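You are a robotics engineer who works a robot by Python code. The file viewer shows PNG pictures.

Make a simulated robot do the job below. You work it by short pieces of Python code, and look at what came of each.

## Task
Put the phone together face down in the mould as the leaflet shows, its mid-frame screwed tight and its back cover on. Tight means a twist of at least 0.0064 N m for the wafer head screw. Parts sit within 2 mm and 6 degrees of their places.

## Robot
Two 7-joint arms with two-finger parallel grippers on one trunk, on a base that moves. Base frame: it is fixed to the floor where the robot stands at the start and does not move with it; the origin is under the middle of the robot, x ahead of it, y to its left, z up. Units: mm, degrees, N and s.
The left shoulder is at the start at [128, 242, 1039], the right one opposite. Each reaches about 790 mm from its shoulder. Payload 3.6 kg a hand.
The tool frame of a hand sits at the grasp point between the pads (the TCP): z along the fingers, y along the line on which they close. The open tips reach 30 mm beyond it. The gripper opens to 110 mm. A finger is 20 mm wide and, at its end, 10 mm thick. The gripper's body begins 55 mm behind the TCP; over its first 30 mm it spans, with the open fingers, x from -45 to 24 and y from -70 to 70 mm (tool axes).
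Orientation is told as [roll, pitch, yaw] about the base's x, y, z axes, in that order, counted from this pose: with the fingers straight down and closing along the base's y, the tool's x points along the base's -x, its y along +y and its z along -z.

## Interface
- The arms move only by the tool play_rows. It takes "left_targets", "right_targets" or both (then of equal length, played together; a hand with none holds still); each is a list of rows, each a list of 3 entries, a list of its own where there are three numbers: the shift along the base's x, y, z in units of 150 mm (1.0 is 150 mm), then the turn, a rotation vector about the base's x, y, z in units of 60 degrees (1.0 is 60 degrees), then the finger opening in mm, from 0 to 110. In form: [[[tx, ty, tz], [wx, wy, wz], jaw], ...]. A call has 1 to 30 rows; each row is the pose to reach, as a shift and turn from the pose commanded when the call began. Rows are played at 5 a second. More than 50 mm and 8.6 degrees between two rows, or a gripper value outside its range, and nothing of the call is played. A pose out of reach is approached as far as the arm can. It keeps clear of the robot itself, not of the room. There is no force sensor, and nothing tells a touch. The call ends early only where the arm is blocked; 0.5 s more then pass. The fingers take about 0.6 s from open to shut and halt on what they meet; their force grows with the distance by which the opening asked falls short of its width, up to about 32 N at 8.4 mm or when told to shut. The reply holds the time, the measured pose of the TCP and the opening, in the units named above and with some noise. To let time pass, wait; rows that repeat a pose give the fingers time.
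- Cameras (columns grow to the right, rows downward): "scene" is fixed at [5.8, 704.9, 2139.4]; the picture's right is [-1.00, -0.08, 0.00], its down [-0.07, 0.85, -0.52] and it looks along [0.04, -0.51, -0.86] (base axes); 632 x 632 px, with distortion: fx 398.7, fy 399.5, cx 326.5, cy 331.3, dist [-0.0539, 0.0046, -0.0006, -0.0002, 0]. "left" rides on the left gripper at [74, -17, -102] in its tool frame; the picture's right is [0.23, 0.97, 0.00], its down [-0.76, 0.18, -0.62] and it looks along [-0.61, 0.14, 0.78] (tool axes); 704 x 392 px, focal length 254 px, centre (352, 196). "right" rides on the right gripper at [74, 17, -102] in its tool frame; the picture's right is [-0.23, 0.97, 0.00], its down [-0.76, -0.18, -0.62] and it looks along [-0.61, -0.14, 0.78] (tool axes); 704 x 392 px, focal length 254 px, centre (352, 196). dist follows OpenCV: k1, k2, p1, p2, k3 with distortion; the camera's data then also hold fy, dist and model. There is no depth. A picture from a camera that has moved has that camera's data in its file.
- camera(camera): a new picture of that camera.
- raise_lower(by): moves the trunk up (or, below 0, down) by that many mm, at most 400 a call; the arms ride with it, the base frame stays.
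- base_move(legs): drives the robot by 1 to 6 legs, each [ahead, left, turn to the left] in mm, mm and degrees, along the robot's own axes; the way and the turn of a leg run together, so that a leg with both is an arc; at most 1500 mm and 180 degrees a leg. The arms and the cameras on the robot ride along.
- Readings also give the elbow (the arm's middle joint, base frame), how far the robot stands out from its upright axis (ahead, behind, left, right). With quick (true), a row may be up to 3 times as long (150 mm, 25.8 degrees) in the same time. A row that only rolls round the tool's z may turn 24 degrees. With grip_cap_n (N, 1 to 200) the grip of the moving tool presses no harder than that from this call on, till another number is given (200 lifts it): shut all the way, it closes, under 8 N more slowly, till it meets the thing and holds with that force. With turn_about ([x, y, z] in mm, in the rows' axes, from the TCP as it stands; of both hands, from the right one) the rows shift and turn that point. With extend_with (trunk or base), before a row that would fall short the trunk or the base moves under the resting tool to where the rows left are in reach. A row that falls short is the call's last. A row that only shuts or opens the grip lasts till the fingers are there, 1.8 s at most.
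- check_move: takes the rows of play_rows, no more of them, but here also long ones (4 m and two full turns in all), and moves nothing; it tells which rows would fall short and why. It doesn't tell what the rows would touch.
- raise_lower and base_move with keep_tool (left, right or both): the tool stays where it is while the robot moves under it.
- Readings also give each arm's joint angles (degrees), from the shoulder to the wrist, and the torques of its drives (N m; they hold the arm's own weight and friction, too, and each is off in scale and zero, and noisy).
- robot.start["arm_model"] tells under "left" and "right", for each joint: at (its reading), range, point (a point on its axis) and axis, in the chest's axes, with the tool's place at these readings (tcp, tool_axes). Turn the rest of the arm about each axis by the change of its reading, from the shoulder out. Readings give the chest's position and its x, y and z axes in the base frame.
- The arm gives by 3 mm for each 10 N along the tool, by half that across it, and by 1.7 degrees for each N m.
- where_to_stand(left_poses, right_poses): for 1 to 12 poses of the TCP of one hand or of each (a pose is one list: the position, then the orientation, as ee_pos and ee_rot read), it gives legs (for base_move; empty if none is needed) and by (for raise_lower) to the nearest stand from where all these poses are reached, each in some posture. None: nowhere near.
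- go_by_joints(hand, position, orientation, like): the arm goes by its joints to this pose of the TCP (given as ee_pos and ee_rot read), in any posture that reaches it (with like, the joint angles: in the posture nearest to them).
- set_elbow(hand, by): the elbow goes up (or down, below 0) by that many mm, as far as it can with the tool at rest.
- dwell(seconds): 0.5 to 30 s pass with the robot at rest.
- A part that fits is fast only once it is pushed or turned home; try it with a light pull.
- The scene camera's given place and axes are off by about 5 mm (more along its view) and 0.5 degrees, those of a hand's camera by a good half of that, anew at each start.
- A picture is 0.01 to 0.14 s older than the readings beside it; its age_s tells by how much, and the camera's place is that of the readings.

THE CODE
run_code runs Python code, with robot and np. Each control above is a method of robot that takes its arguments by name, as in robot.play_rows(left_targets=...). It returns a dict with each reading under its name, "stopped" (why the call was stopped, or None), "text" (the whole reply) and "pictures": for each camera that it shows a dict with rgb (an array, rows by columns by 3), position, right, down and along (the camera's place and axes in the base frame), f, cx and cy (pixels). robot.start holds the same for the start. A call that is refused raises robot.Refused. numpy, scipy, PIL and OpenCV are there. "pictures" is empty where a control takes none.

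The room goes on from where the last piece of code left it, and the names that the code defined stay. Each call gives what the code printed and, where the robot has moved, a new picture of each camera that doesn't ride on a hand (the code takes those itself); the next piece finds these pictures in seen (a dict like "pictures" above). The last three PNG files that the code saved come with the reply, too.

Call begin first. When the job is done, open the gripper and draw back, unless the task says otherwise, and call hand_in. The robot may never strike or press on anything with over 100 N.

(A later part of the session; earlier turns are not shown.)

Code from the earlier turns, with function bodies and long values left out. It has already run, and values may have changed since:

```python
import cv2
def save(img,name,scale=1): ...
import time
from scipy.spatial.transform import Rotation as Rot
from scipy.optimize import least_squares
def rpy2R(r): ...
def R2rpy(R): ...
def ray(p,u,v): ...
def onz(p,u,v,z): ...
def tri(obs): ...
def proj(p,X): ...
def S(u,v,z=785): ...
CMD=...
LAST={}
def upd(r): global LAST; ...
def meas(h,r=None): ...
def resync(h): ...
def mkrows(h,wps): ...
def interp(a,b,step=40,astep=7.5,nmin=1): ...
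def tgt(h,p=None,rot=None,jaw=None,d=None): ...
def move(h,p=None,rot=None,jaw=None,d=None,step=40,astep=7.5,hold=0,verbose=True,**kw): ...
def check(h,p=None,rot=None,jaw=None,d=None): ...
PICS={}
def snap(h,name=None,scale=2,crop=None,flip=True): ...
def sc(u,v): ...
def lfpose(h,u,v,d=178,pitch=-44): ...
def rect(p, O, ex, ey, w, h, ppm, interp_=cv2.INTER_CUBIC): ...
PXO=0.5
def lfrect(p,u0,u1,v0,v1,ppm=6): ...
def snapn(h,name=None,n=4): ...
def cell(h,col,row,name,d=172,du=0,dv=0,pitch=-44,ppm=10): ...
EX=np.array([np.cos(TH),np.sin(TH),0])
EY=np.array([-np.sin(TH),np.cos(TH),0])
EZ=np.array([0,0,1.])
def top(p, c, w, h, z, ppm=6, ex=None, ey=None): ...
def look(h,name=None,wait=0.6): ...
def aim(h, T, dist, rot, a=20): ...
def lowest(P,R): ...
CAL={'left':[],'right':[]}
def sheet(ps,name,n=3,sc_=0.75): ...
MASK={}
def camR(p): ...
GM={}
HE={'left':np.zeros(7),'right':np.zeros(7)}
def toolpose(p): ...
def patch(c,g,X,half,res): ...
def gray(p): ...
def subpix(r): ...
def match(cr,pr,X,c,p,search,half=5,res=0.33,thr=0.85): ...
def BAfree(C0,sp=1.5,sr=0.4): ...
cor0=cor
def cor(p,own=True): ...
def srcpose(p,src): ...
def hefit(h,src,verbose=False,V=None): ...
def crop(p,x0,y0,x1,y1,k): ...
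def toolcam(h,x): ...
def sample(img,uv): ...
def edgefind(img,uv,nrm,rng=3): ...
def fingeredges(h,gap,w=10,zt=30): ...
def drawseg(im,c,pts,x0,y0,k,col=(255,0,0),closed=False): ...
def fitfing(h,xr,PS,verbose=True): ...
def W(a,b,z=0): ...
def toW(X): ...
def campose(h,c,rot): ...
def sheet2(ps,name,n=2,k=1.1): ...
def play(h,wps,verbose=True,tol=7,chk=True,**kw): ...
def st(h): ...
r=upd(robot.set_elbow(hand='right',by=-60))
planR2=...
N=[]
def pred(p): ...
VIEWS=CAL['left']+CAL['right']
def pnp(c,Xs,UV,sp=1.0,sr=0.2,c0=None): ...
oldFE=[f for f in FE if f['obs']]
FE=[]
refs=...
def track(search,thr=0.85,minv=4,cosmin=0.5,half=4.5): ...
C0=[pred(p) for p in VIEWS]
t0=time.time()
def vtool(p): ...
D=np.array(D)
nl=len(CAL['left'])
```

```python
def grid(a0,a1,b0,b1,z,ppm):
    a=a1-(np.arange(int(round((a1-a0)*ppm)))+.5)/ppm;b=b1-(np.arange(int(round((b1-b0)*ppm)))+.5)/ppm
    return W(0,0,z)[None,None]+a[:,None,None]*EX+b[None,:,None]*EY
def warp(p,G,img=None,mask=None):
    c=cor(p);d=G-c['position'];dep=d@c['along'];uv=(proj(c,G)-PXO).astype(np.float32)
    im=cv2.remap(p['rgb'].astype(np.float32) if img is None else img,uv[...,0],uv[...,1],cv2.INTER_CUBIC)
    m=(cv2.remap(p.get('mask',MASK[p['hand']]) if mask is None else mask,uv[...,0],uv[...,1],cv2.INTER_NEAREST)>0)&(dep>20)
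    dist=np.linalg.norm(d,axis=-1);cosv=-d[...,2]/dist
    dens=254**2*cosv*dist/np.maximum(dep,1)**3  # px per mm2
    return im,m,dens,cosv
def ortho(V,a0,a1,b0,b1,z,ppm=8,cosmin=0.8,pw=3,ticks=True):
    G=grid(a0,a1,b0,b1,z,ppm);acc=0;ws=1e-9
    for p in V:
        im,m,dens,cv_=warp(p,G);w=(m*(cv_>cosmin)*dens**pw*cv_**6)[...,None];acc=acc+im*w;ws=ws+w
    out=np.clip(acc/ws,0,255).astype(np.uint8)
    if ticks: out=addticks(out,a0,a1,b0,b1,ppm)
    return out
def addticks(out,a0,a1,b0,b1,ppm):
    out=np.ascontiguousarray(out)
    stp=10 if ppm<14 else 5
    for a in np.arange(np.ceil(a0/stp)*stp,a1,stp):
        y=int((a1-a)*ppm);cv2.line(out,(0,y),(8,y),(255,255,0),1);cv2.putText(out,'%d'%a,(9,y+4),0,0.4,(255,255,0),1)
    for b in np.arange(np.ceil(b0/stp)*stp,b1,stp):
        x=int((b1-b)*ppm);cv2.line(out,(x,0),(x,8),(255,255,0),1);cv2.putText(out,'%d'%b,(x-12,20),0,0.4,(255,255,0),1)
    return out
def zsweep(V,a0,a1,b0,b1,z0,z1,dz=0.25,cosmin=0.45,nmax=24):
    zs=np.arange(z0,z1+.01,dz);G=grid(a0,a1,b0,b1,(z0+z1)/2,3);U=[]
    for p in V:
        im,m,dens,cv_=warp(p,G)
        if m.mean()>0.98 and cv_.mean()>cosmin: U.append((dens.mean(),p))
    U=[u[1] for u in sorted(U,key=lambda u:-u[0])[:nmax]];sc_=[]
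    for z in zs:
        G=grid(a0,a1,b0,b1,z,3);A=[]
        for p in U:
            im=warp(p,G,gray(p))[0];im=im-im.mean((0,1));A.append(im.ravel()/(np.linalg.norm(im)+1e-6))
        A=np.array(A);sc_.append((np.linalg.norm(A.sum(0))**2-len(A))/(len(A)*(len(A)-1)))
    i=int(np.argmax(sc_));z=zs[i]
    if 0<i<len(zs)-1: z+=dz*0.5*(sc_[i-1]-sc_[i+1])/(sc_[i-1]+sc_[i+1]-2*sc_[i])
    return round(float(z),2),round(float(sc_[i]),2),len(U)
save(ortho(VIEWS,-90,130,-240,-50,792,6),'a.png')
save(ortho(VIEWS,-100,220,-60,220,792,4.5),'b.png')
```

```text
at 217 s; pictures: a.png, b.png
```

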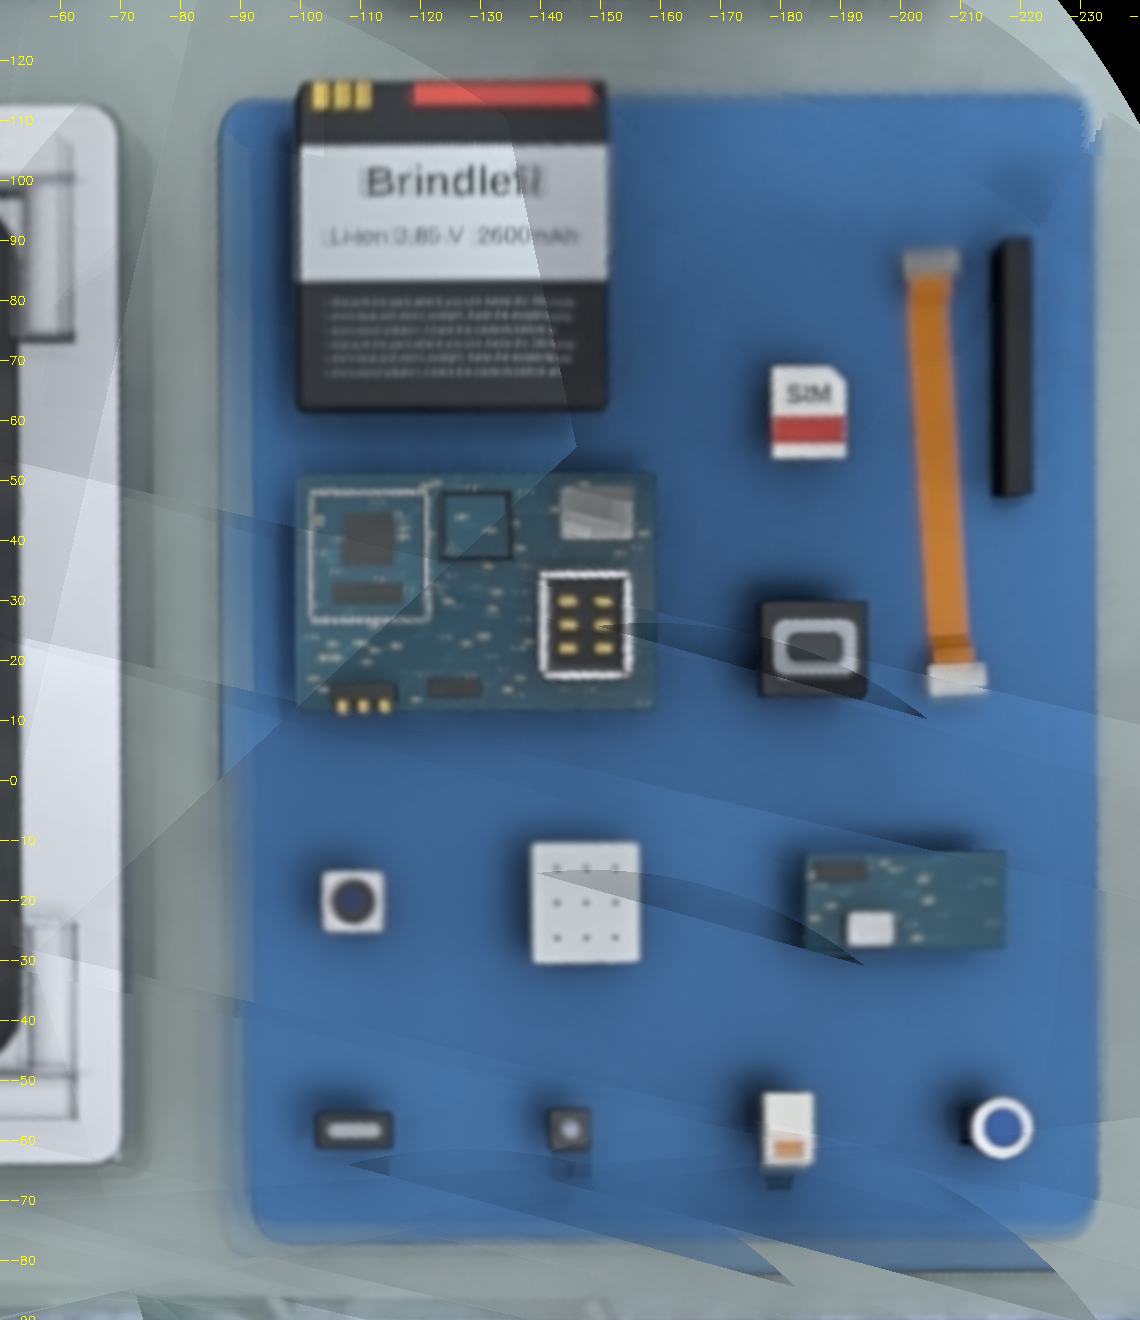

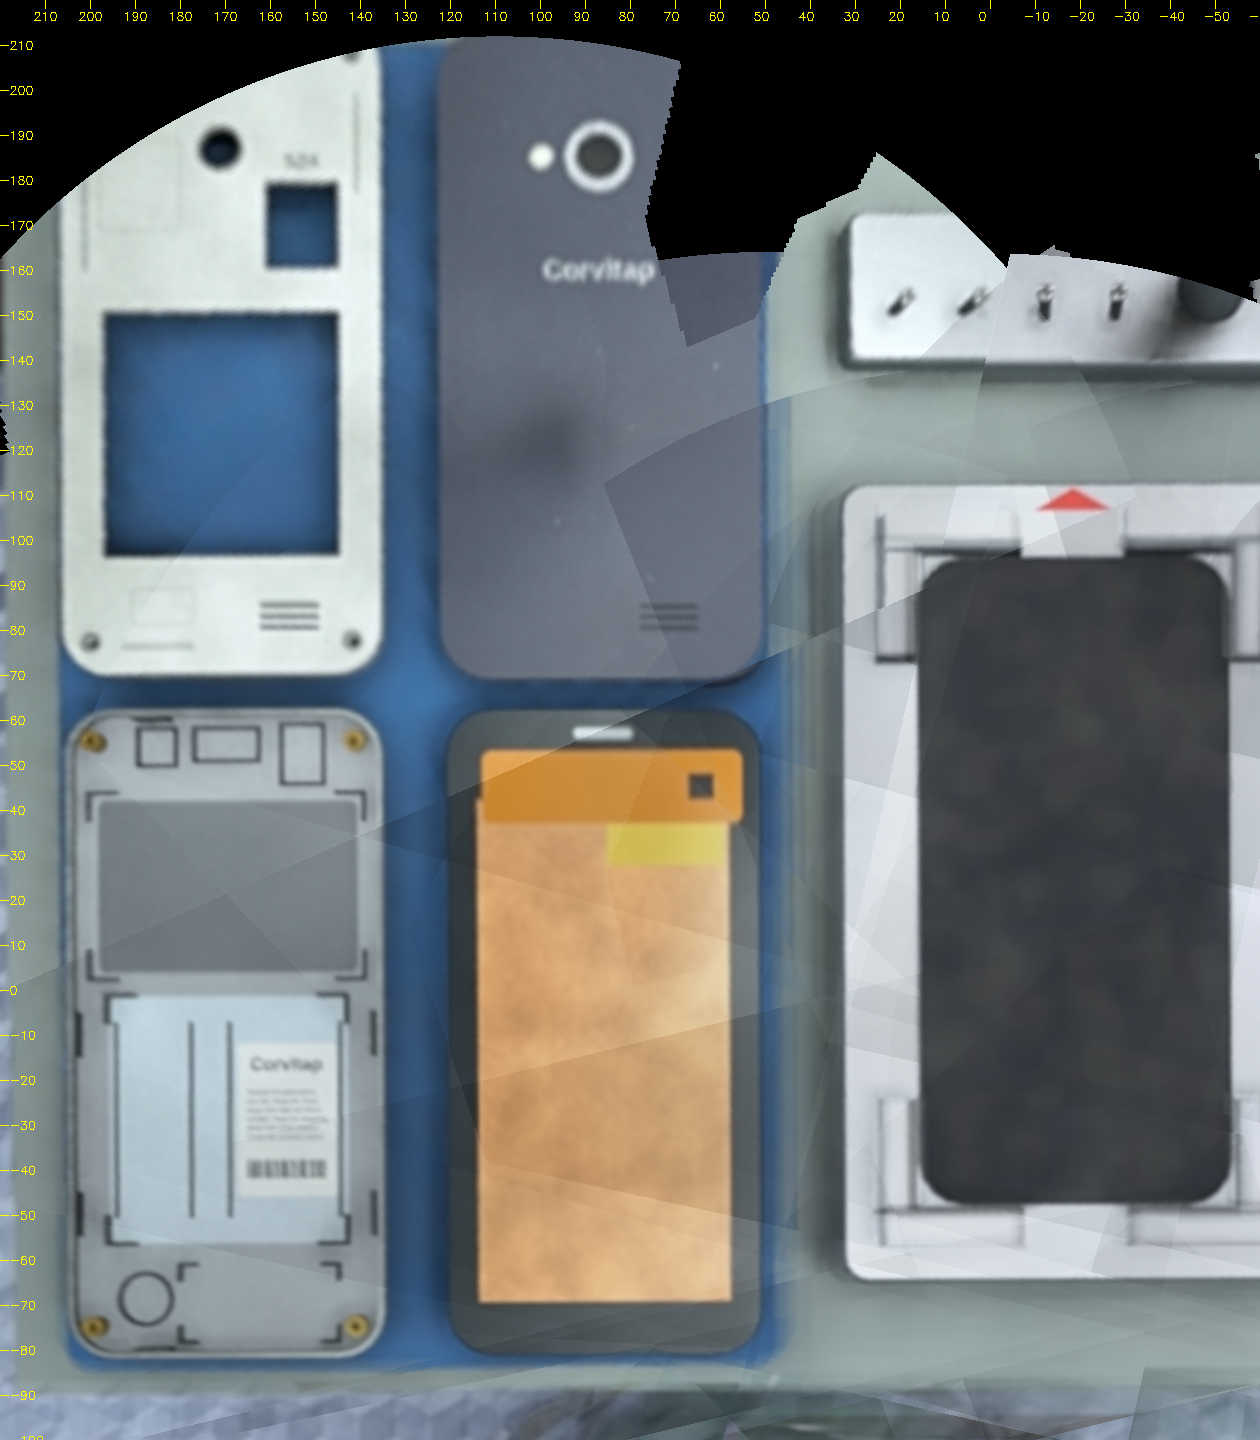

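```python
regs=dict(batt=(66,112,-148,-103),battlabel=(86,104,-146,-104),board=(18,25,-138,-100),boardchip=(33,46,-117,-105),simsock=(19,33,-153,-142),boardcan=(40,51,-157,-142),sim=(55,68,-190,-180),spk=(15,29,-193,-178),
rcam=(-25,-15,-114,-104),shield=(-29,-11,-155,-140),sub=(-27,-13,-216,-200),usb=(-28,-21,-200,-190),ear=(-61,-55,-114,-104),fcam=(-61,-55,-148,-142),jack=(-64,-53,-185,-178),motor=(-63,-53,-222,-212),
flexmid=(35,65,-214,-198),flexA=(82,91,-212,-199),flexB=(12,22,-216,-203),bar=(45,93,-224,-214),matc1=(-85,-70,-236,-222),matc2=(104,120,-236,-222),matc3=(-85,-70,-100,-85),
disp=(25,55,56,90),disp2=(-75,-55,55,118),dispslot=(53,61,76,96),chlabel=(-45,-12,147,167),chribs=(-56,-40,163,184),chtop=(44,62,146,192),chmotor=(-77,-60,178,196),chboss=(52,59,138,145),
midgr=(78,88,147,164),midgr2=(73,90,175,195),midsim=(181,188,147,160),covtxt=(155,166,73,101),covcam=(176,194,78,104),covgr=(78,88,62,80),tri=(105,112,-28,-9),pad=(-30,70,-45,8),padc=(-48,-38,-54,-42))
for n,r_ in regs.items():
    try: print(n,zsweep(VIEWS,*r_,780,799,0.5,cosmin=0.55))
    except Exception as e: print(n,e)
```

```text
batt (794.87, 0.97, 18)
battlabel (794.84, 0.83, 20)
board (790.54, 0.65, 24)
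boardchip (790.66, 0.81, 24)
simsock (793.67, 0.89, 24)
boardcan (791.99, 0.87, 24)
sim (790.45, 0.97, 24)
spk (793.27, 0.97, 24)
rcam (793.81, 0.83, 24)
shield (791.24, 0.69, 24)
sub (790.68, 0.66, 24)
usb (793.27, 0.92, 24)
ear (792.78, 0.93, 23)
fcam (790.78, 0.44, 24)
jack (794.18, 0.91, 20)
motor (792.45, 0.77, 20)
flexmid (783.29, 0.97, 24)
flexA (785.08, 0.91, 18)
flexB (785.81, 0.83, 24)
bar (784.13, 0.94, 16)
matc1 (781.03, 0.87, 14)
matc2 (782.48, 0.97, 10)
matc3 (780.27, 0.97, 13)
disp (791.76, 0.88, 24)
disp2 (791.8, 0.97, 11)
dispslot (791.68, 0.97, 24)
chlabel (790.78, 0.87, 18)
chribs (790.95, 0.92, 14)
chtop (791.28, 0.9, 18)
chmotor (791.18, 0.93, 10)
chboss (791.59, 0.78, 21)
midgr (793.78, 0.91, 15)
midgr2 (793.71, 0.75, 12)
midsim (793.94, 0.95, 4)
covtxt (790.66, 0.97, 10)
covcam (790.71, 0.97, 7)
covgr (790.56, 0.93, 24)
tri (792.77, 0.75, 16)
pad (792.98, 0.54, 15)
padc (792.94, 0.89, 24)
at 217 s; pictures: none, as the robot has not moved
```

```python
def vcam(c,X,w,h,ppm,up=None):
    d=np.array(X,float)-c['position'];D=np.linalg.norm(d);d/=D
    u=EZ if up is None else up
    r=np.cross(d,u);r/=np.linalg.norm(r);dn=np.cross(d,r)
    return dict(position=c['position'],right=r,down=dn,along=d,f=D*ppm,cx=w*ppm/2,cy=h*ppm/2)
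def zoom(p,X,w=40,h=30,ppm=16,segs=(),up=None,c=None,gain=1.0,gamma=1.0,label=None):
    c=c or cor(p);v=vcam(c,X,w,h,ppm,up)
    xs=(np.arange(int(w*ppm))+.5-v['cx'])/v['f'];ys=(np.arange(int(h*ppm))+.5-v['cy'])/v['f']
    G=v['position']+100*(v['along'][None,None]+xs[None,:,None]*v['right']+ys[:,None,None]*v['down'])
    uv=(proj(c,G)-PXO).astype(np.float32)
    im=cv2.remap(p['rgb'].astype(np.float32),uv[...,0],uv[...,1],cv2.INTER_LANCZOS4)
    im=np.clip(255*gain*(np.clip(im,0,255)/255)**gamma,0,255).astype(np.uint8)
    for sg in segs:
        col=(255,0,0)
        if isinstance(sg,tuple): sg,col=sg
        drawseg(im,v,sg,0,0,1,col)
    cv2.putText(im,label or p.get('name',''),(4,14),0,0.5,(255,255,0),1)
    return im
def tile(ims,name,n=2):
    ims=list(ims)
    while len(ims)%n: ims.append(ims[0]*0)
    save(np.vstack([np.hstack(ims[i:i+n]) for i in range(0,len(ims),n)]),name)
def best(X,lo=0.3,hi=0.8,n=4,V=None):
    out=[]
    for p in (V or VIEWS):
        im,m,dens,cv_=warp(p,np.array(X,float)[None,None]+np.array([[[6,6,0],[-6,6,0]],[[6,-6,0],[-6,-6,0]]]))
        if m.all() and lo<cv_.mean()<hi: out.append((dens.mean()/cv_.mean(),p))
    return [o[1] for o in sorted(out,key=lambda o:-o[0])[:n]]
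X=W(90,15,795);tile([zoom(p,X,60,40,12,gamma=0.7) for p in best(X,n=4)],'a.png')
X=W(45,185,793);tile([zoom(p,X,60,40,12,gamma=0.8) for p in best(X,n=4)],'b.png')
X=W(55,-208,786);tile([zoom(p,X,80,60,9,gamma=0.7) for p in best(X,n=6)],'c.png')
```

```text
at 217 s; pictures: a.png, b.png, c.png
```

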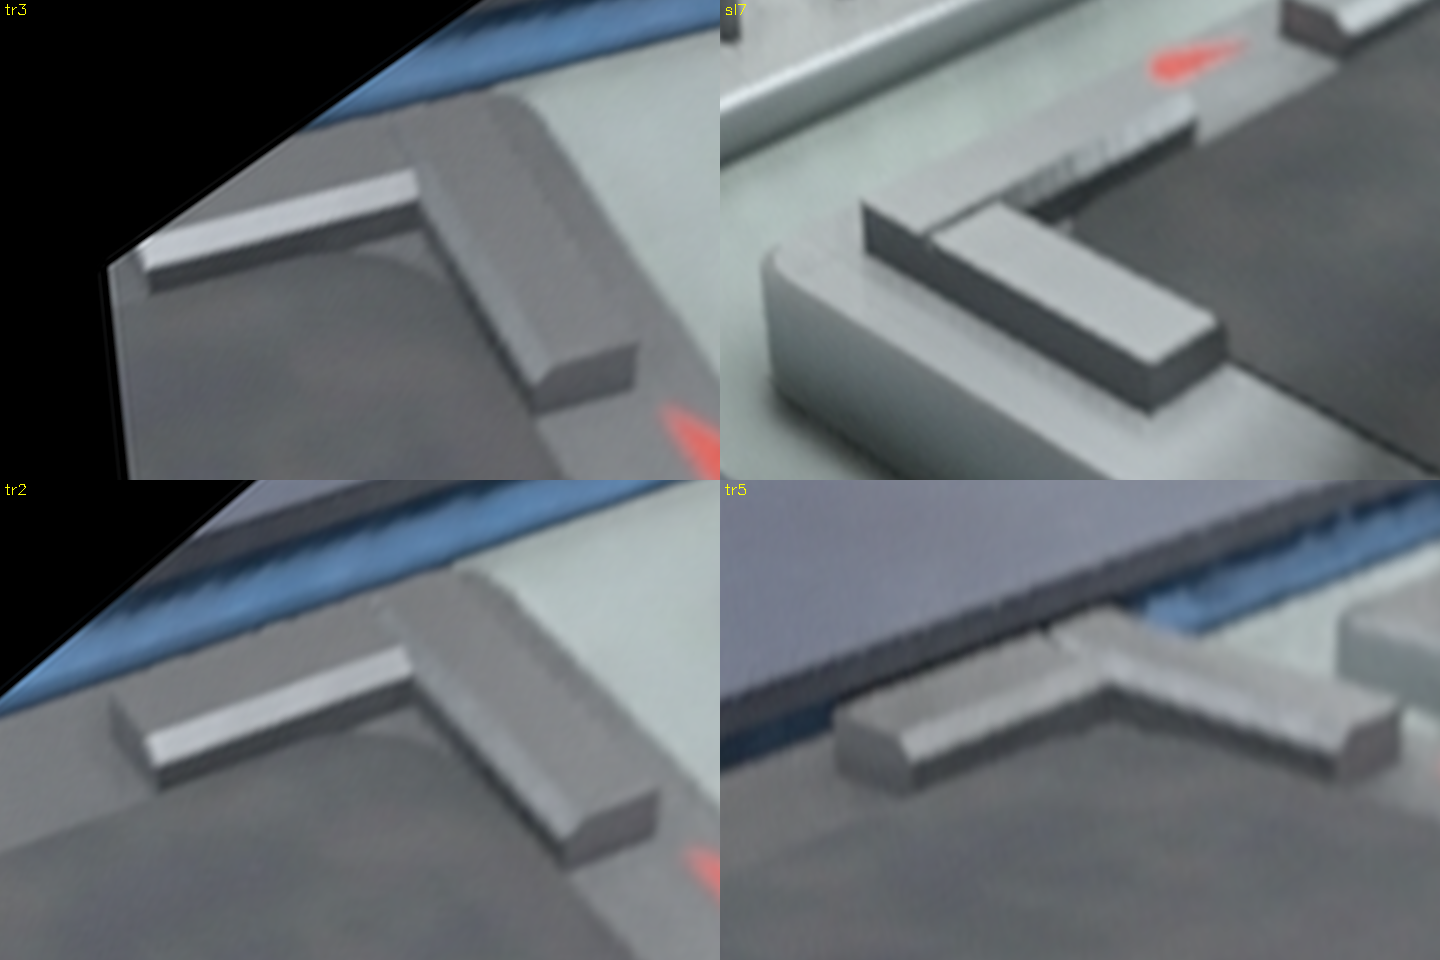

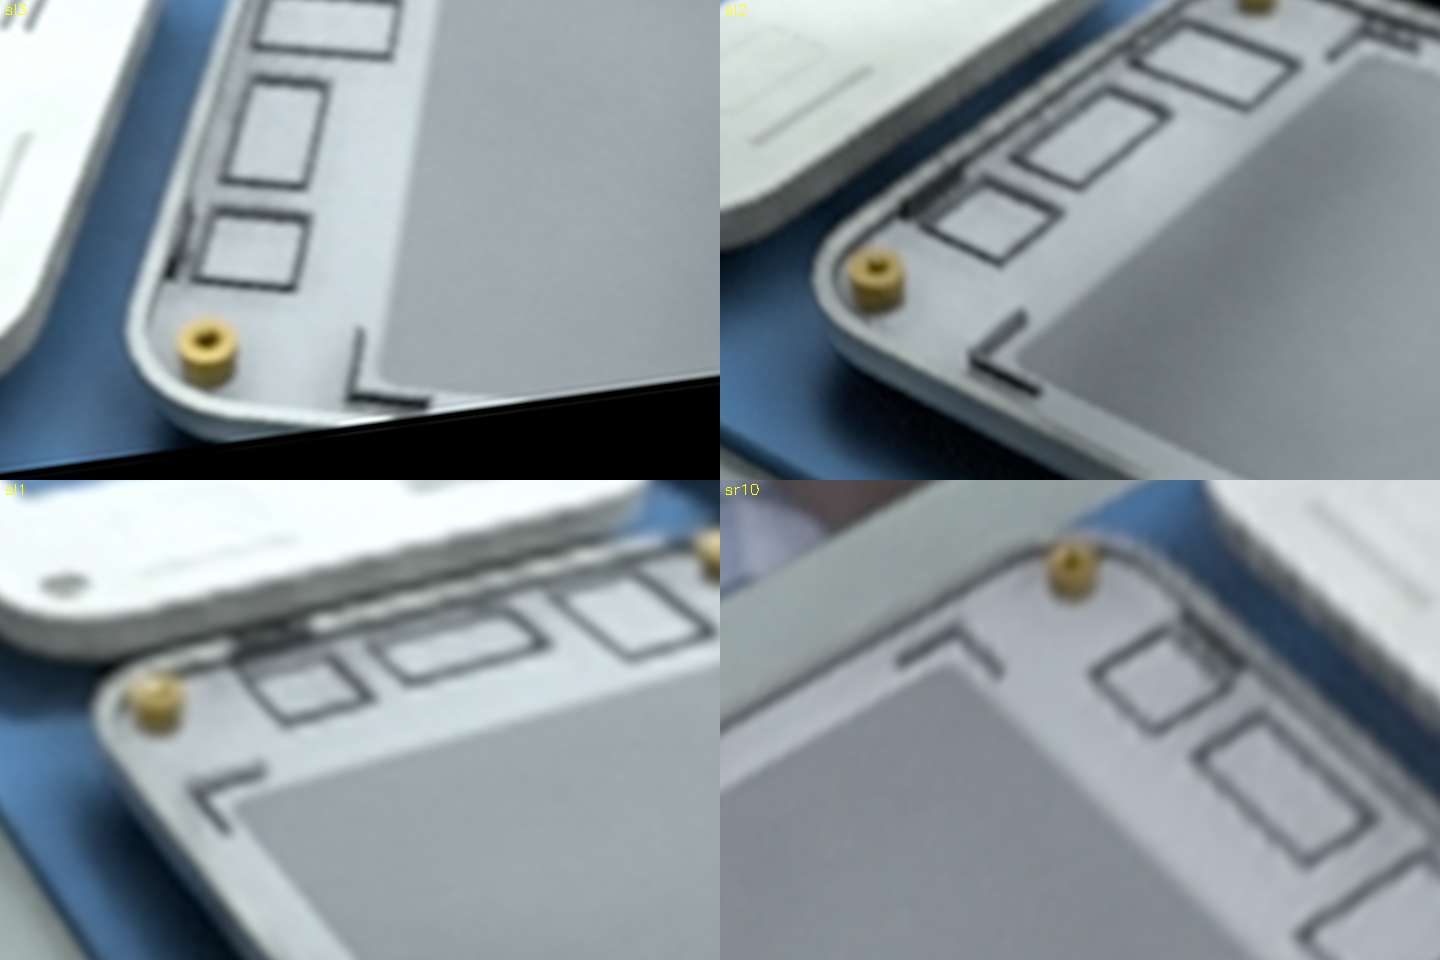

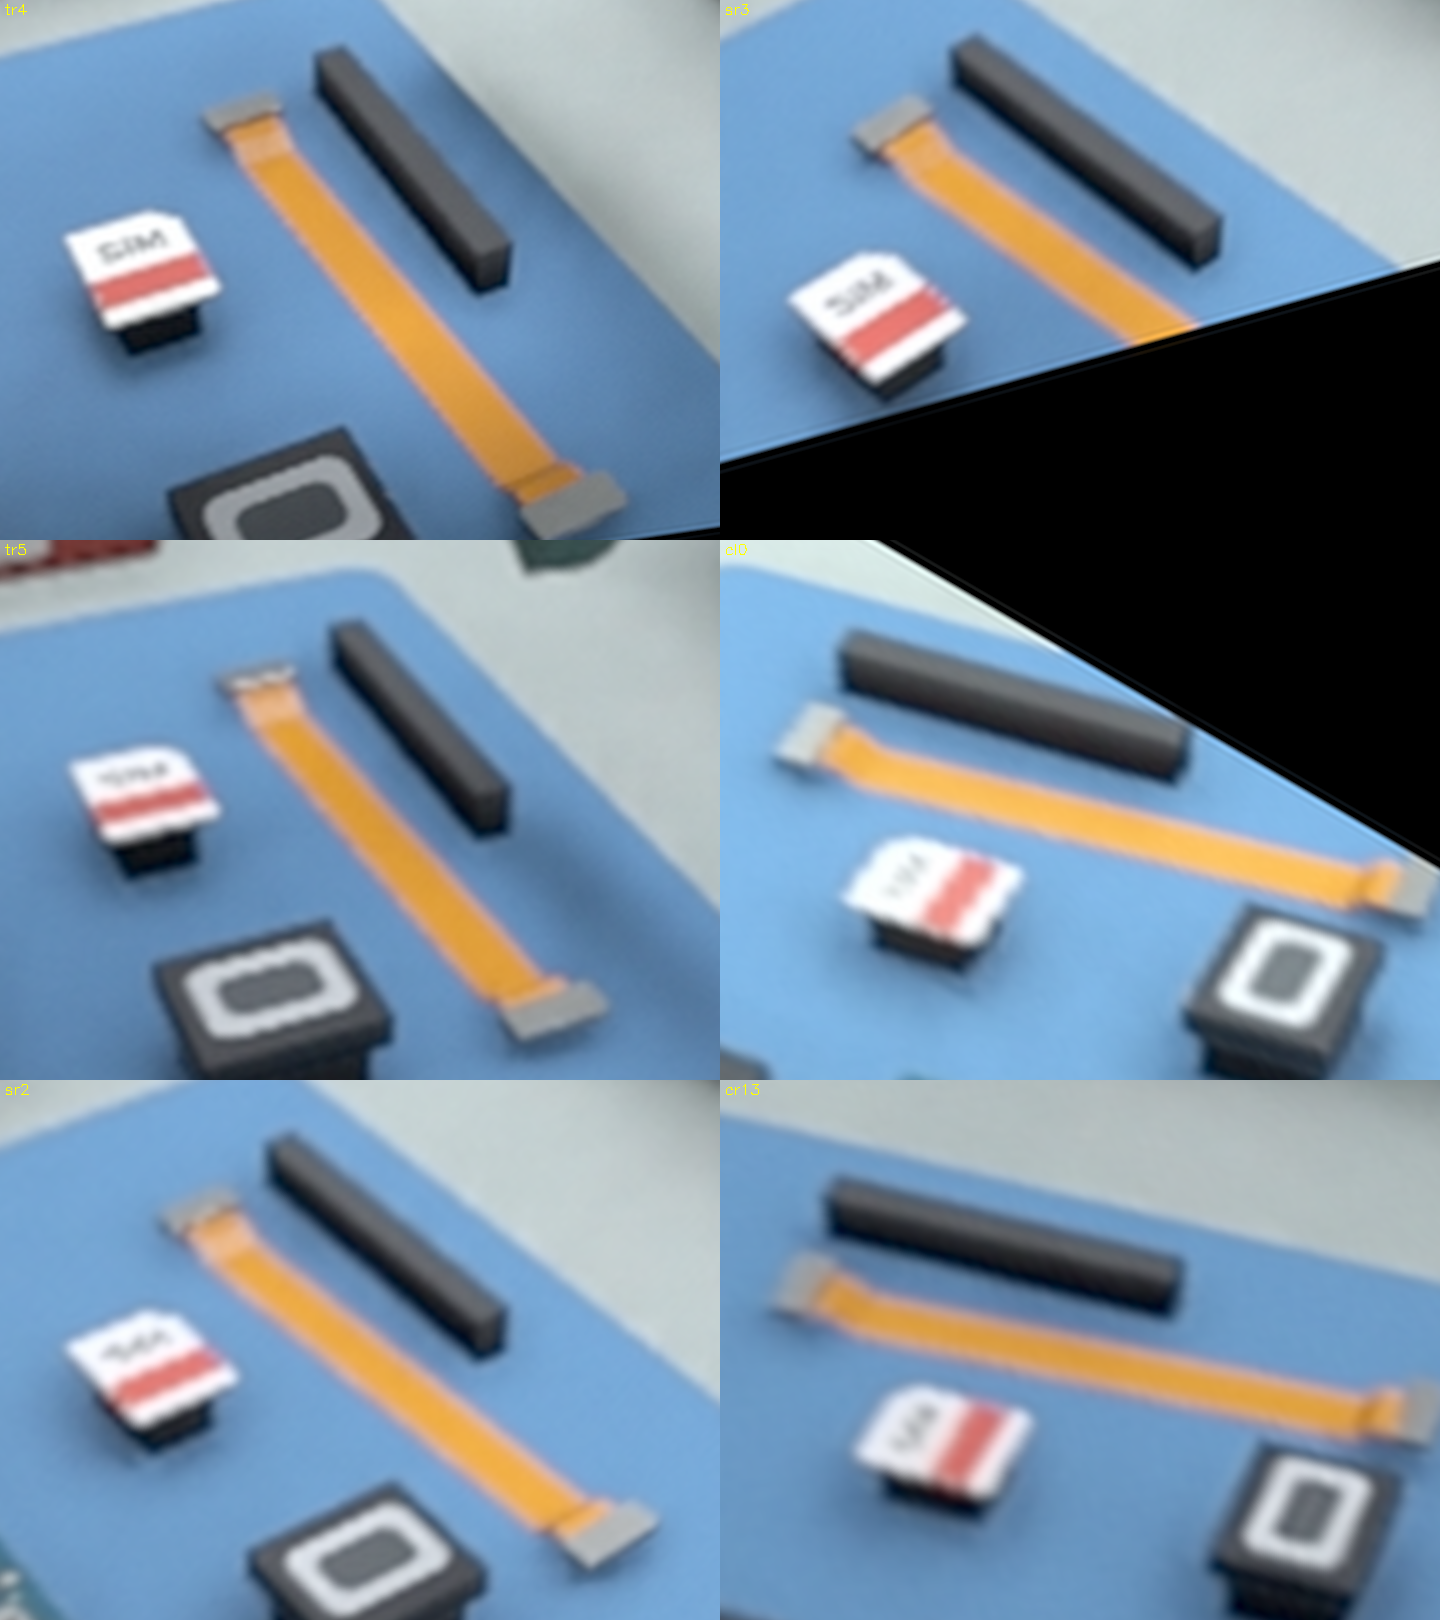

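```python
move('right',p=W(-20,-200,1000),rot=[0,0,10])
move('left',p=W(20,190,950),rot=[0,-45,-80])
for c,rot in [(W(40,275,816),[0,-65,-80]),(W(-40,275,816),[0,-65,-80]),(W(120,275,816),[0,-65,-80])]:
    P_,R_=campose('left',c,rot);print(toW(P_),toW(P_+R_@[10,0,30]),end=' ');check('left',p=P_,rot=R_)
print(toW(onz(cor(PICS['cl13']),450,230,780)),toW(onz(cor(PICS['cl1']),540,70,780)))
```

```text
right t 218.7 W [ -20.76 -200.69 1000.  ] err [-0.63 -0.81  0.  ] rot [0.0, 0.0, 10.1] gap 109.8 q [136.9, 41.5, -124.9, 120.4, -94.4, 82.8, -136.7]
left t 220.9 W [ 20.2  190.95 952.5 ] err [0.03 0.97 2.5 ] rot [0.3, -45.6, -79.9] gap 110.1 q [84.7, 64.8, -81.5, 108.1, 138.3, -67.9, -40.7]
[ 57.43 151.34 839.96] [ 57.51 128.38 818.22] every row is in reach
[-22.57 151.34 839.96] [-22.49 128.38 818.22] every row is in reach
[137.43 151.34 839.96] [137.51 128.38 818.22] every row is in reach
[188.69 286.71 780.  ] [-68.98 230.56 780.  ]
at 221 s; pictures: scene
```

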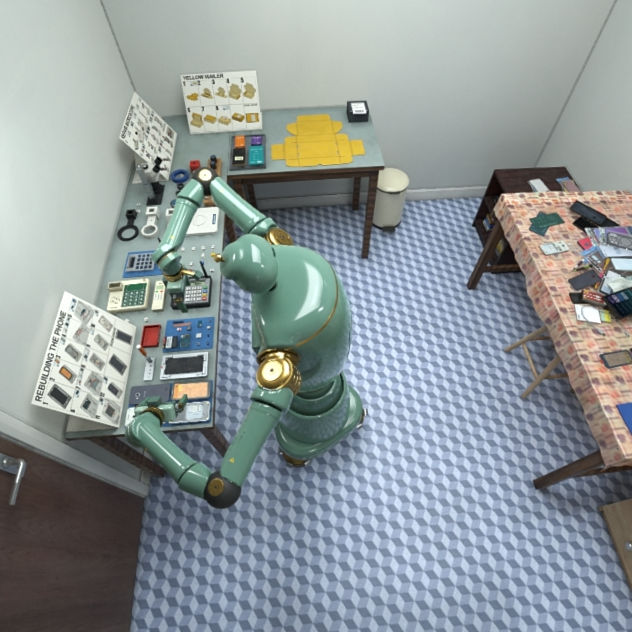

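```python
def localize(p,search=3,thr=0.85,cosmin=0.45,verbose=True,FEs=None,iters=2,sp=1.0,sr=0.15):
    c0=pred(p);p.pop('vis',None)
    for it in range(iters):
        c=cor(p);Xs=[];UV=[]
        for f in (FEs or FE):
            if not f['obs'] or f.get('off'): continue
            d=c['position']-f['X']
            if d[2]/np.linalg.norm(d)<cosmin or -d@c['along']<30: continue
            uv=proj(c,f['X'])
            if not(0<uv[0]<704 and 0<uv[1]<330): continue
            # reference: the earlier view nearest in direction
            if 'dirs' not in f:
                f['views']=[(VIEWS[k],uv_) for k,uv_ in f['obs'] if np.linalg.norm(proj(cor(VIEWS[k]),f['X'])-uv_)<0.4] or [(f['ref'],f['uv'])]
                dd=np.array([cor(v)['position']-f['X'] for v,_ in f['views']]);f['dist']=np.linalg.norm(dd,axis=1);f['dirs']=dd/f['dist'][:,None]
            k=np.argmax(f['dirs']@(d/np.linalg.norm(d))-f['dist']/3000);v=f['views'][k][0]
            m=match(cor(v),v,f['X'],c,p,search if it==0 else 1.5,thr=thr,half=4.5)
            if m is not None: Xs.append(f['X']);UV.append(m[0])
        if len(Xs)<4:
            if verbose: print('localize: only',len(Xs))
            return None
        P,R,e,x,sd=pnp(c0,np.array(Xs),np.array(UV),sp,sr);p['vis']=(P,R,c0['f'])
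    p['loc']=(len(Xs),np.median(e),x,sd);p['locpts']=(np.array(Xs),np.array(UV),e)
    if verbose: print('loc n',len(Xs),'inl',(e<0.5).sum(),'e %.2f'%np.median(e),'x',x,'sd',sd[3:])
    return p
N=[]
for i,(c,rot) in enumerate([(W(40,275,816),[0,-65,-80]),(W(-40,275,816),[0,-65,-80]),(W(120,275,816),[0,-65,-80])]):
    P_,R_=campose('left',c,rot)
    if i==0: move('left',p=P_+[0,0,50],rot=R_,step=25)
    move('left',p=P_,rot=R_,step=20)
    N.append(look('left','ul%d'%i))
move('left',d=[0,0,80])
sheet2(N,'a.png',1,2)
```

```text
left t 222.0 W [ 58.36 149.85 890.3 ] err [ 1.17 -1.31  0.34] rot [-0.1, -65.5, -79.9] gap 110.1 q [65.6, 52.9, -72.1, 89.5, 154.0, -63.1, -68.2]
left t 223.1 W [ 57.26 151.16 841.6 ] err [-0.13 -0.21  1.64] rot [-0.1, -65.4, -79.8] gap 110.1 q [56.2, 48.4, -64.5, 83.2, 149.8, -66.3, -70.9]
left t 225.1 W [-23.   151.22 840.7 ] err [-0.4  -0.19  0.74] rot [-0.1, -65.3, -80.0] gap 110.1 q [46.6, 59.3, -62.8, 103.1, 144.2, -54.8, -72.2]
left t 227.7 W [137.85 151.24 841.1 ] err [ 0.43 -0.03  1.14] rot [-0.3, -65.4, -79.9] gap 110.1 q [60.7, 31.7, -53.0, 55.5, 147.6, -86.4, -66.6]
left t 229.0 W [137.07 152.6  920.6 ] err [-0.57  1.17  0.64] rot [-0.2, -65.1, -79.6] gap 110.1 q [64.7, 37.8, -52.2, 68.5, 147.1, -85.1, -54.5]
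at 229 s; pictures: scene, a.png
```

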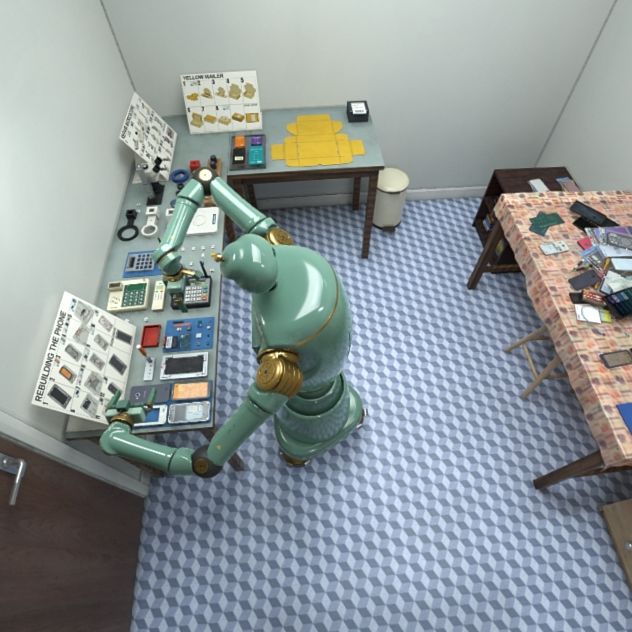

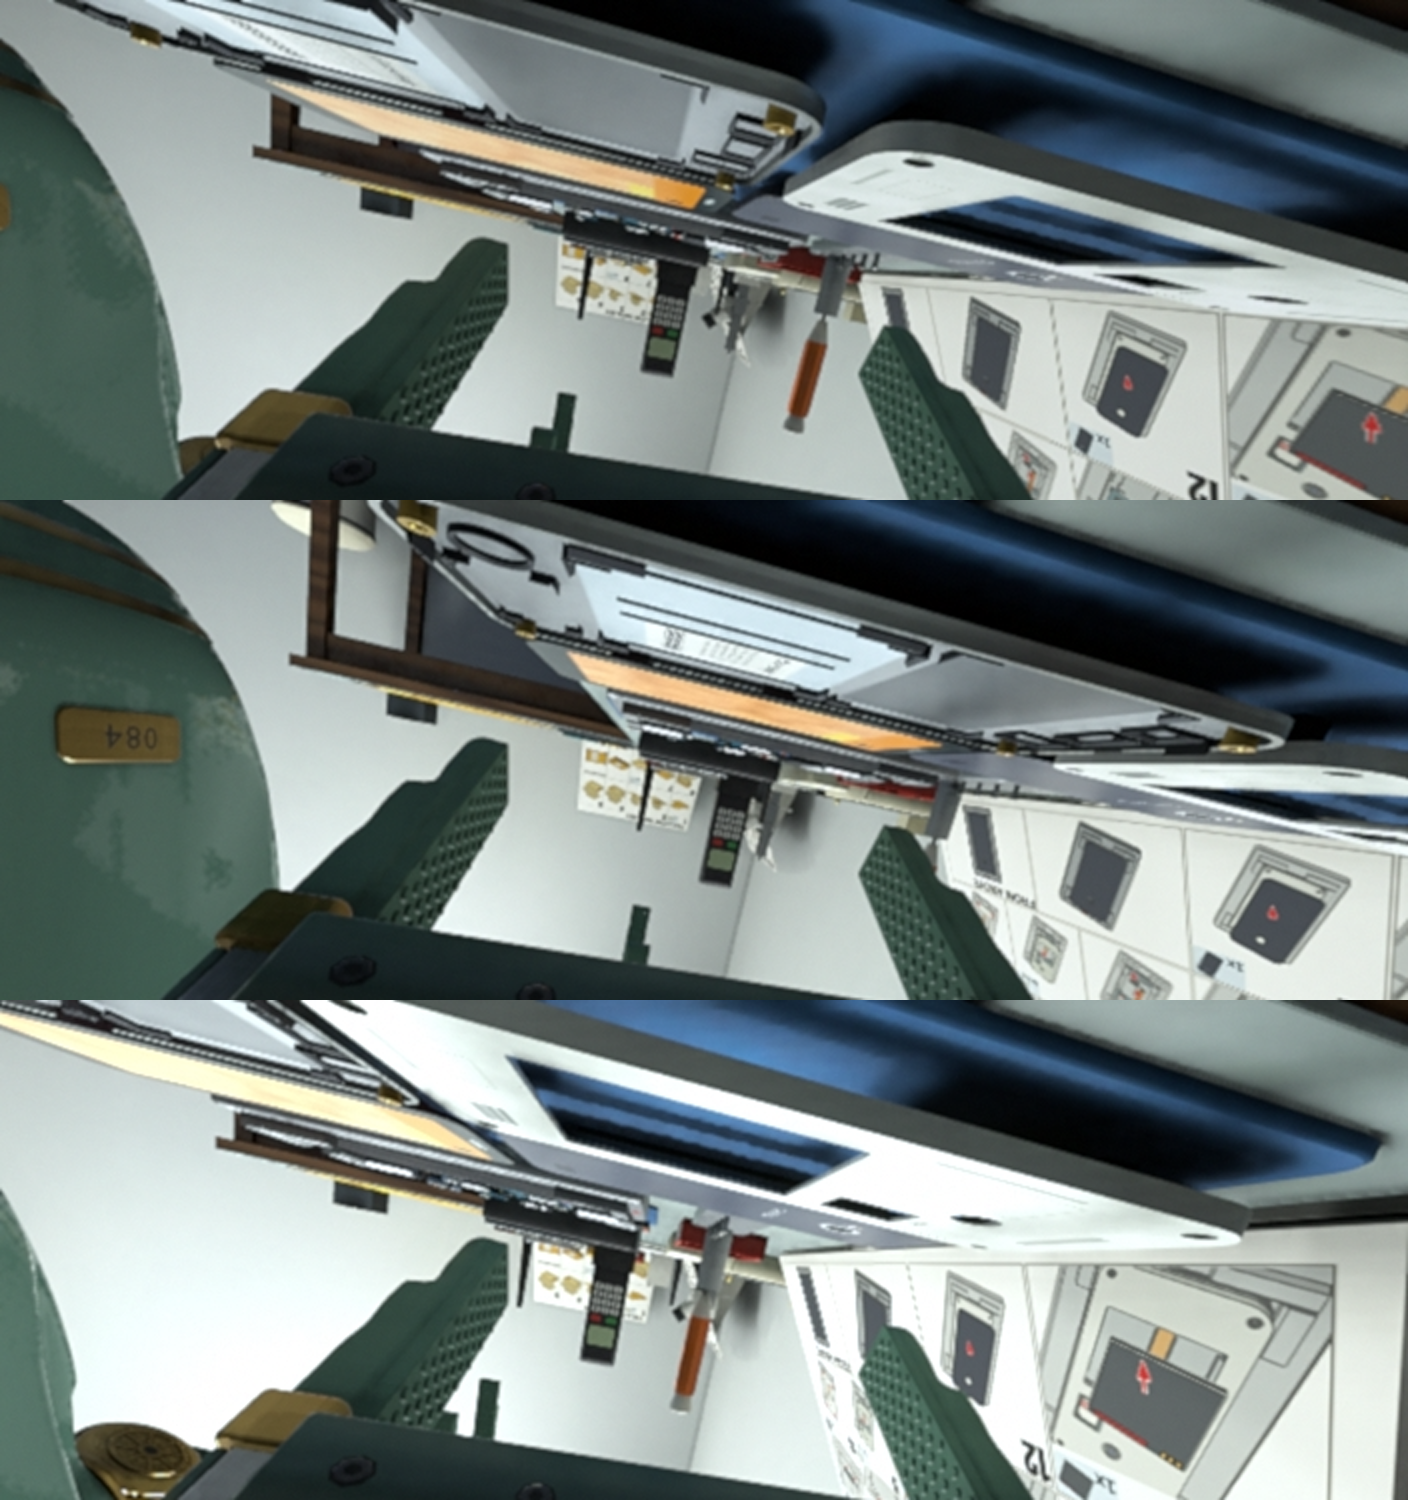

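```python
def side(p,b,a0,a1,z0,z1,ppm=20,gamma=0.6,axis='b'):
    a=a0+(np.arange(int((a1-a0)*ppm))+.5)/ppm;z=z1-(np.arange(int((z1-z0)*ppm))+.5)/ppm
    if axis=='b': G=W(0,b,0)[None,None]+a[None,:,None]*EX+z[:,None,None]*EZ
    else: G=W(b,0,0)[None,None]+a[None,:,None]*EY+z[:,None,None]*EZ
    im=warp(p,G)[0];im=np.ascontiguousarray((255*(np.clip(im,0,255)/255)**gamma).astype(np.uint8))
    for zz in np.arange(np.ceil(z0),z1,1 if ppm>=14 else 5):
        y=int((z1-zz)*ppm)
        for x in range(0,im.shape[1],150): cv2.line(im,(x,y),(x+8,y),(255,0,0),1)
        cv2.putText(im,'%d'%zz,(10,y+4),0,0.4,(255,255,0),1)
    for aa in np.arange(np.ceil(a0/5)*5,a1,5):
        x=int((aa-a0)*ppm);cv2.line(im,(x,0),(x,8),(255,255,0),1);cv2.putText(im,'%d'%aa,(x-10,20),0,0.4,(255,255,0),1)
    return im
u0,u1,u2=N
save(np.vstack([side(u0,205.3,25,95,784,800),side(u0,199.5,25,95,784,800),side(u1,205.3,-85,-15,784,800),side(u1,199.5,-85,-15,784,800)]),'a.png')
X=W(70,100,791);tile([zoom(p,X,60,30,12,gamma=0.6) for p in best(X,0.2,0.75,n=6)],'b.png')
```

```text
at 229 s; pictures: a.png, b.png
```

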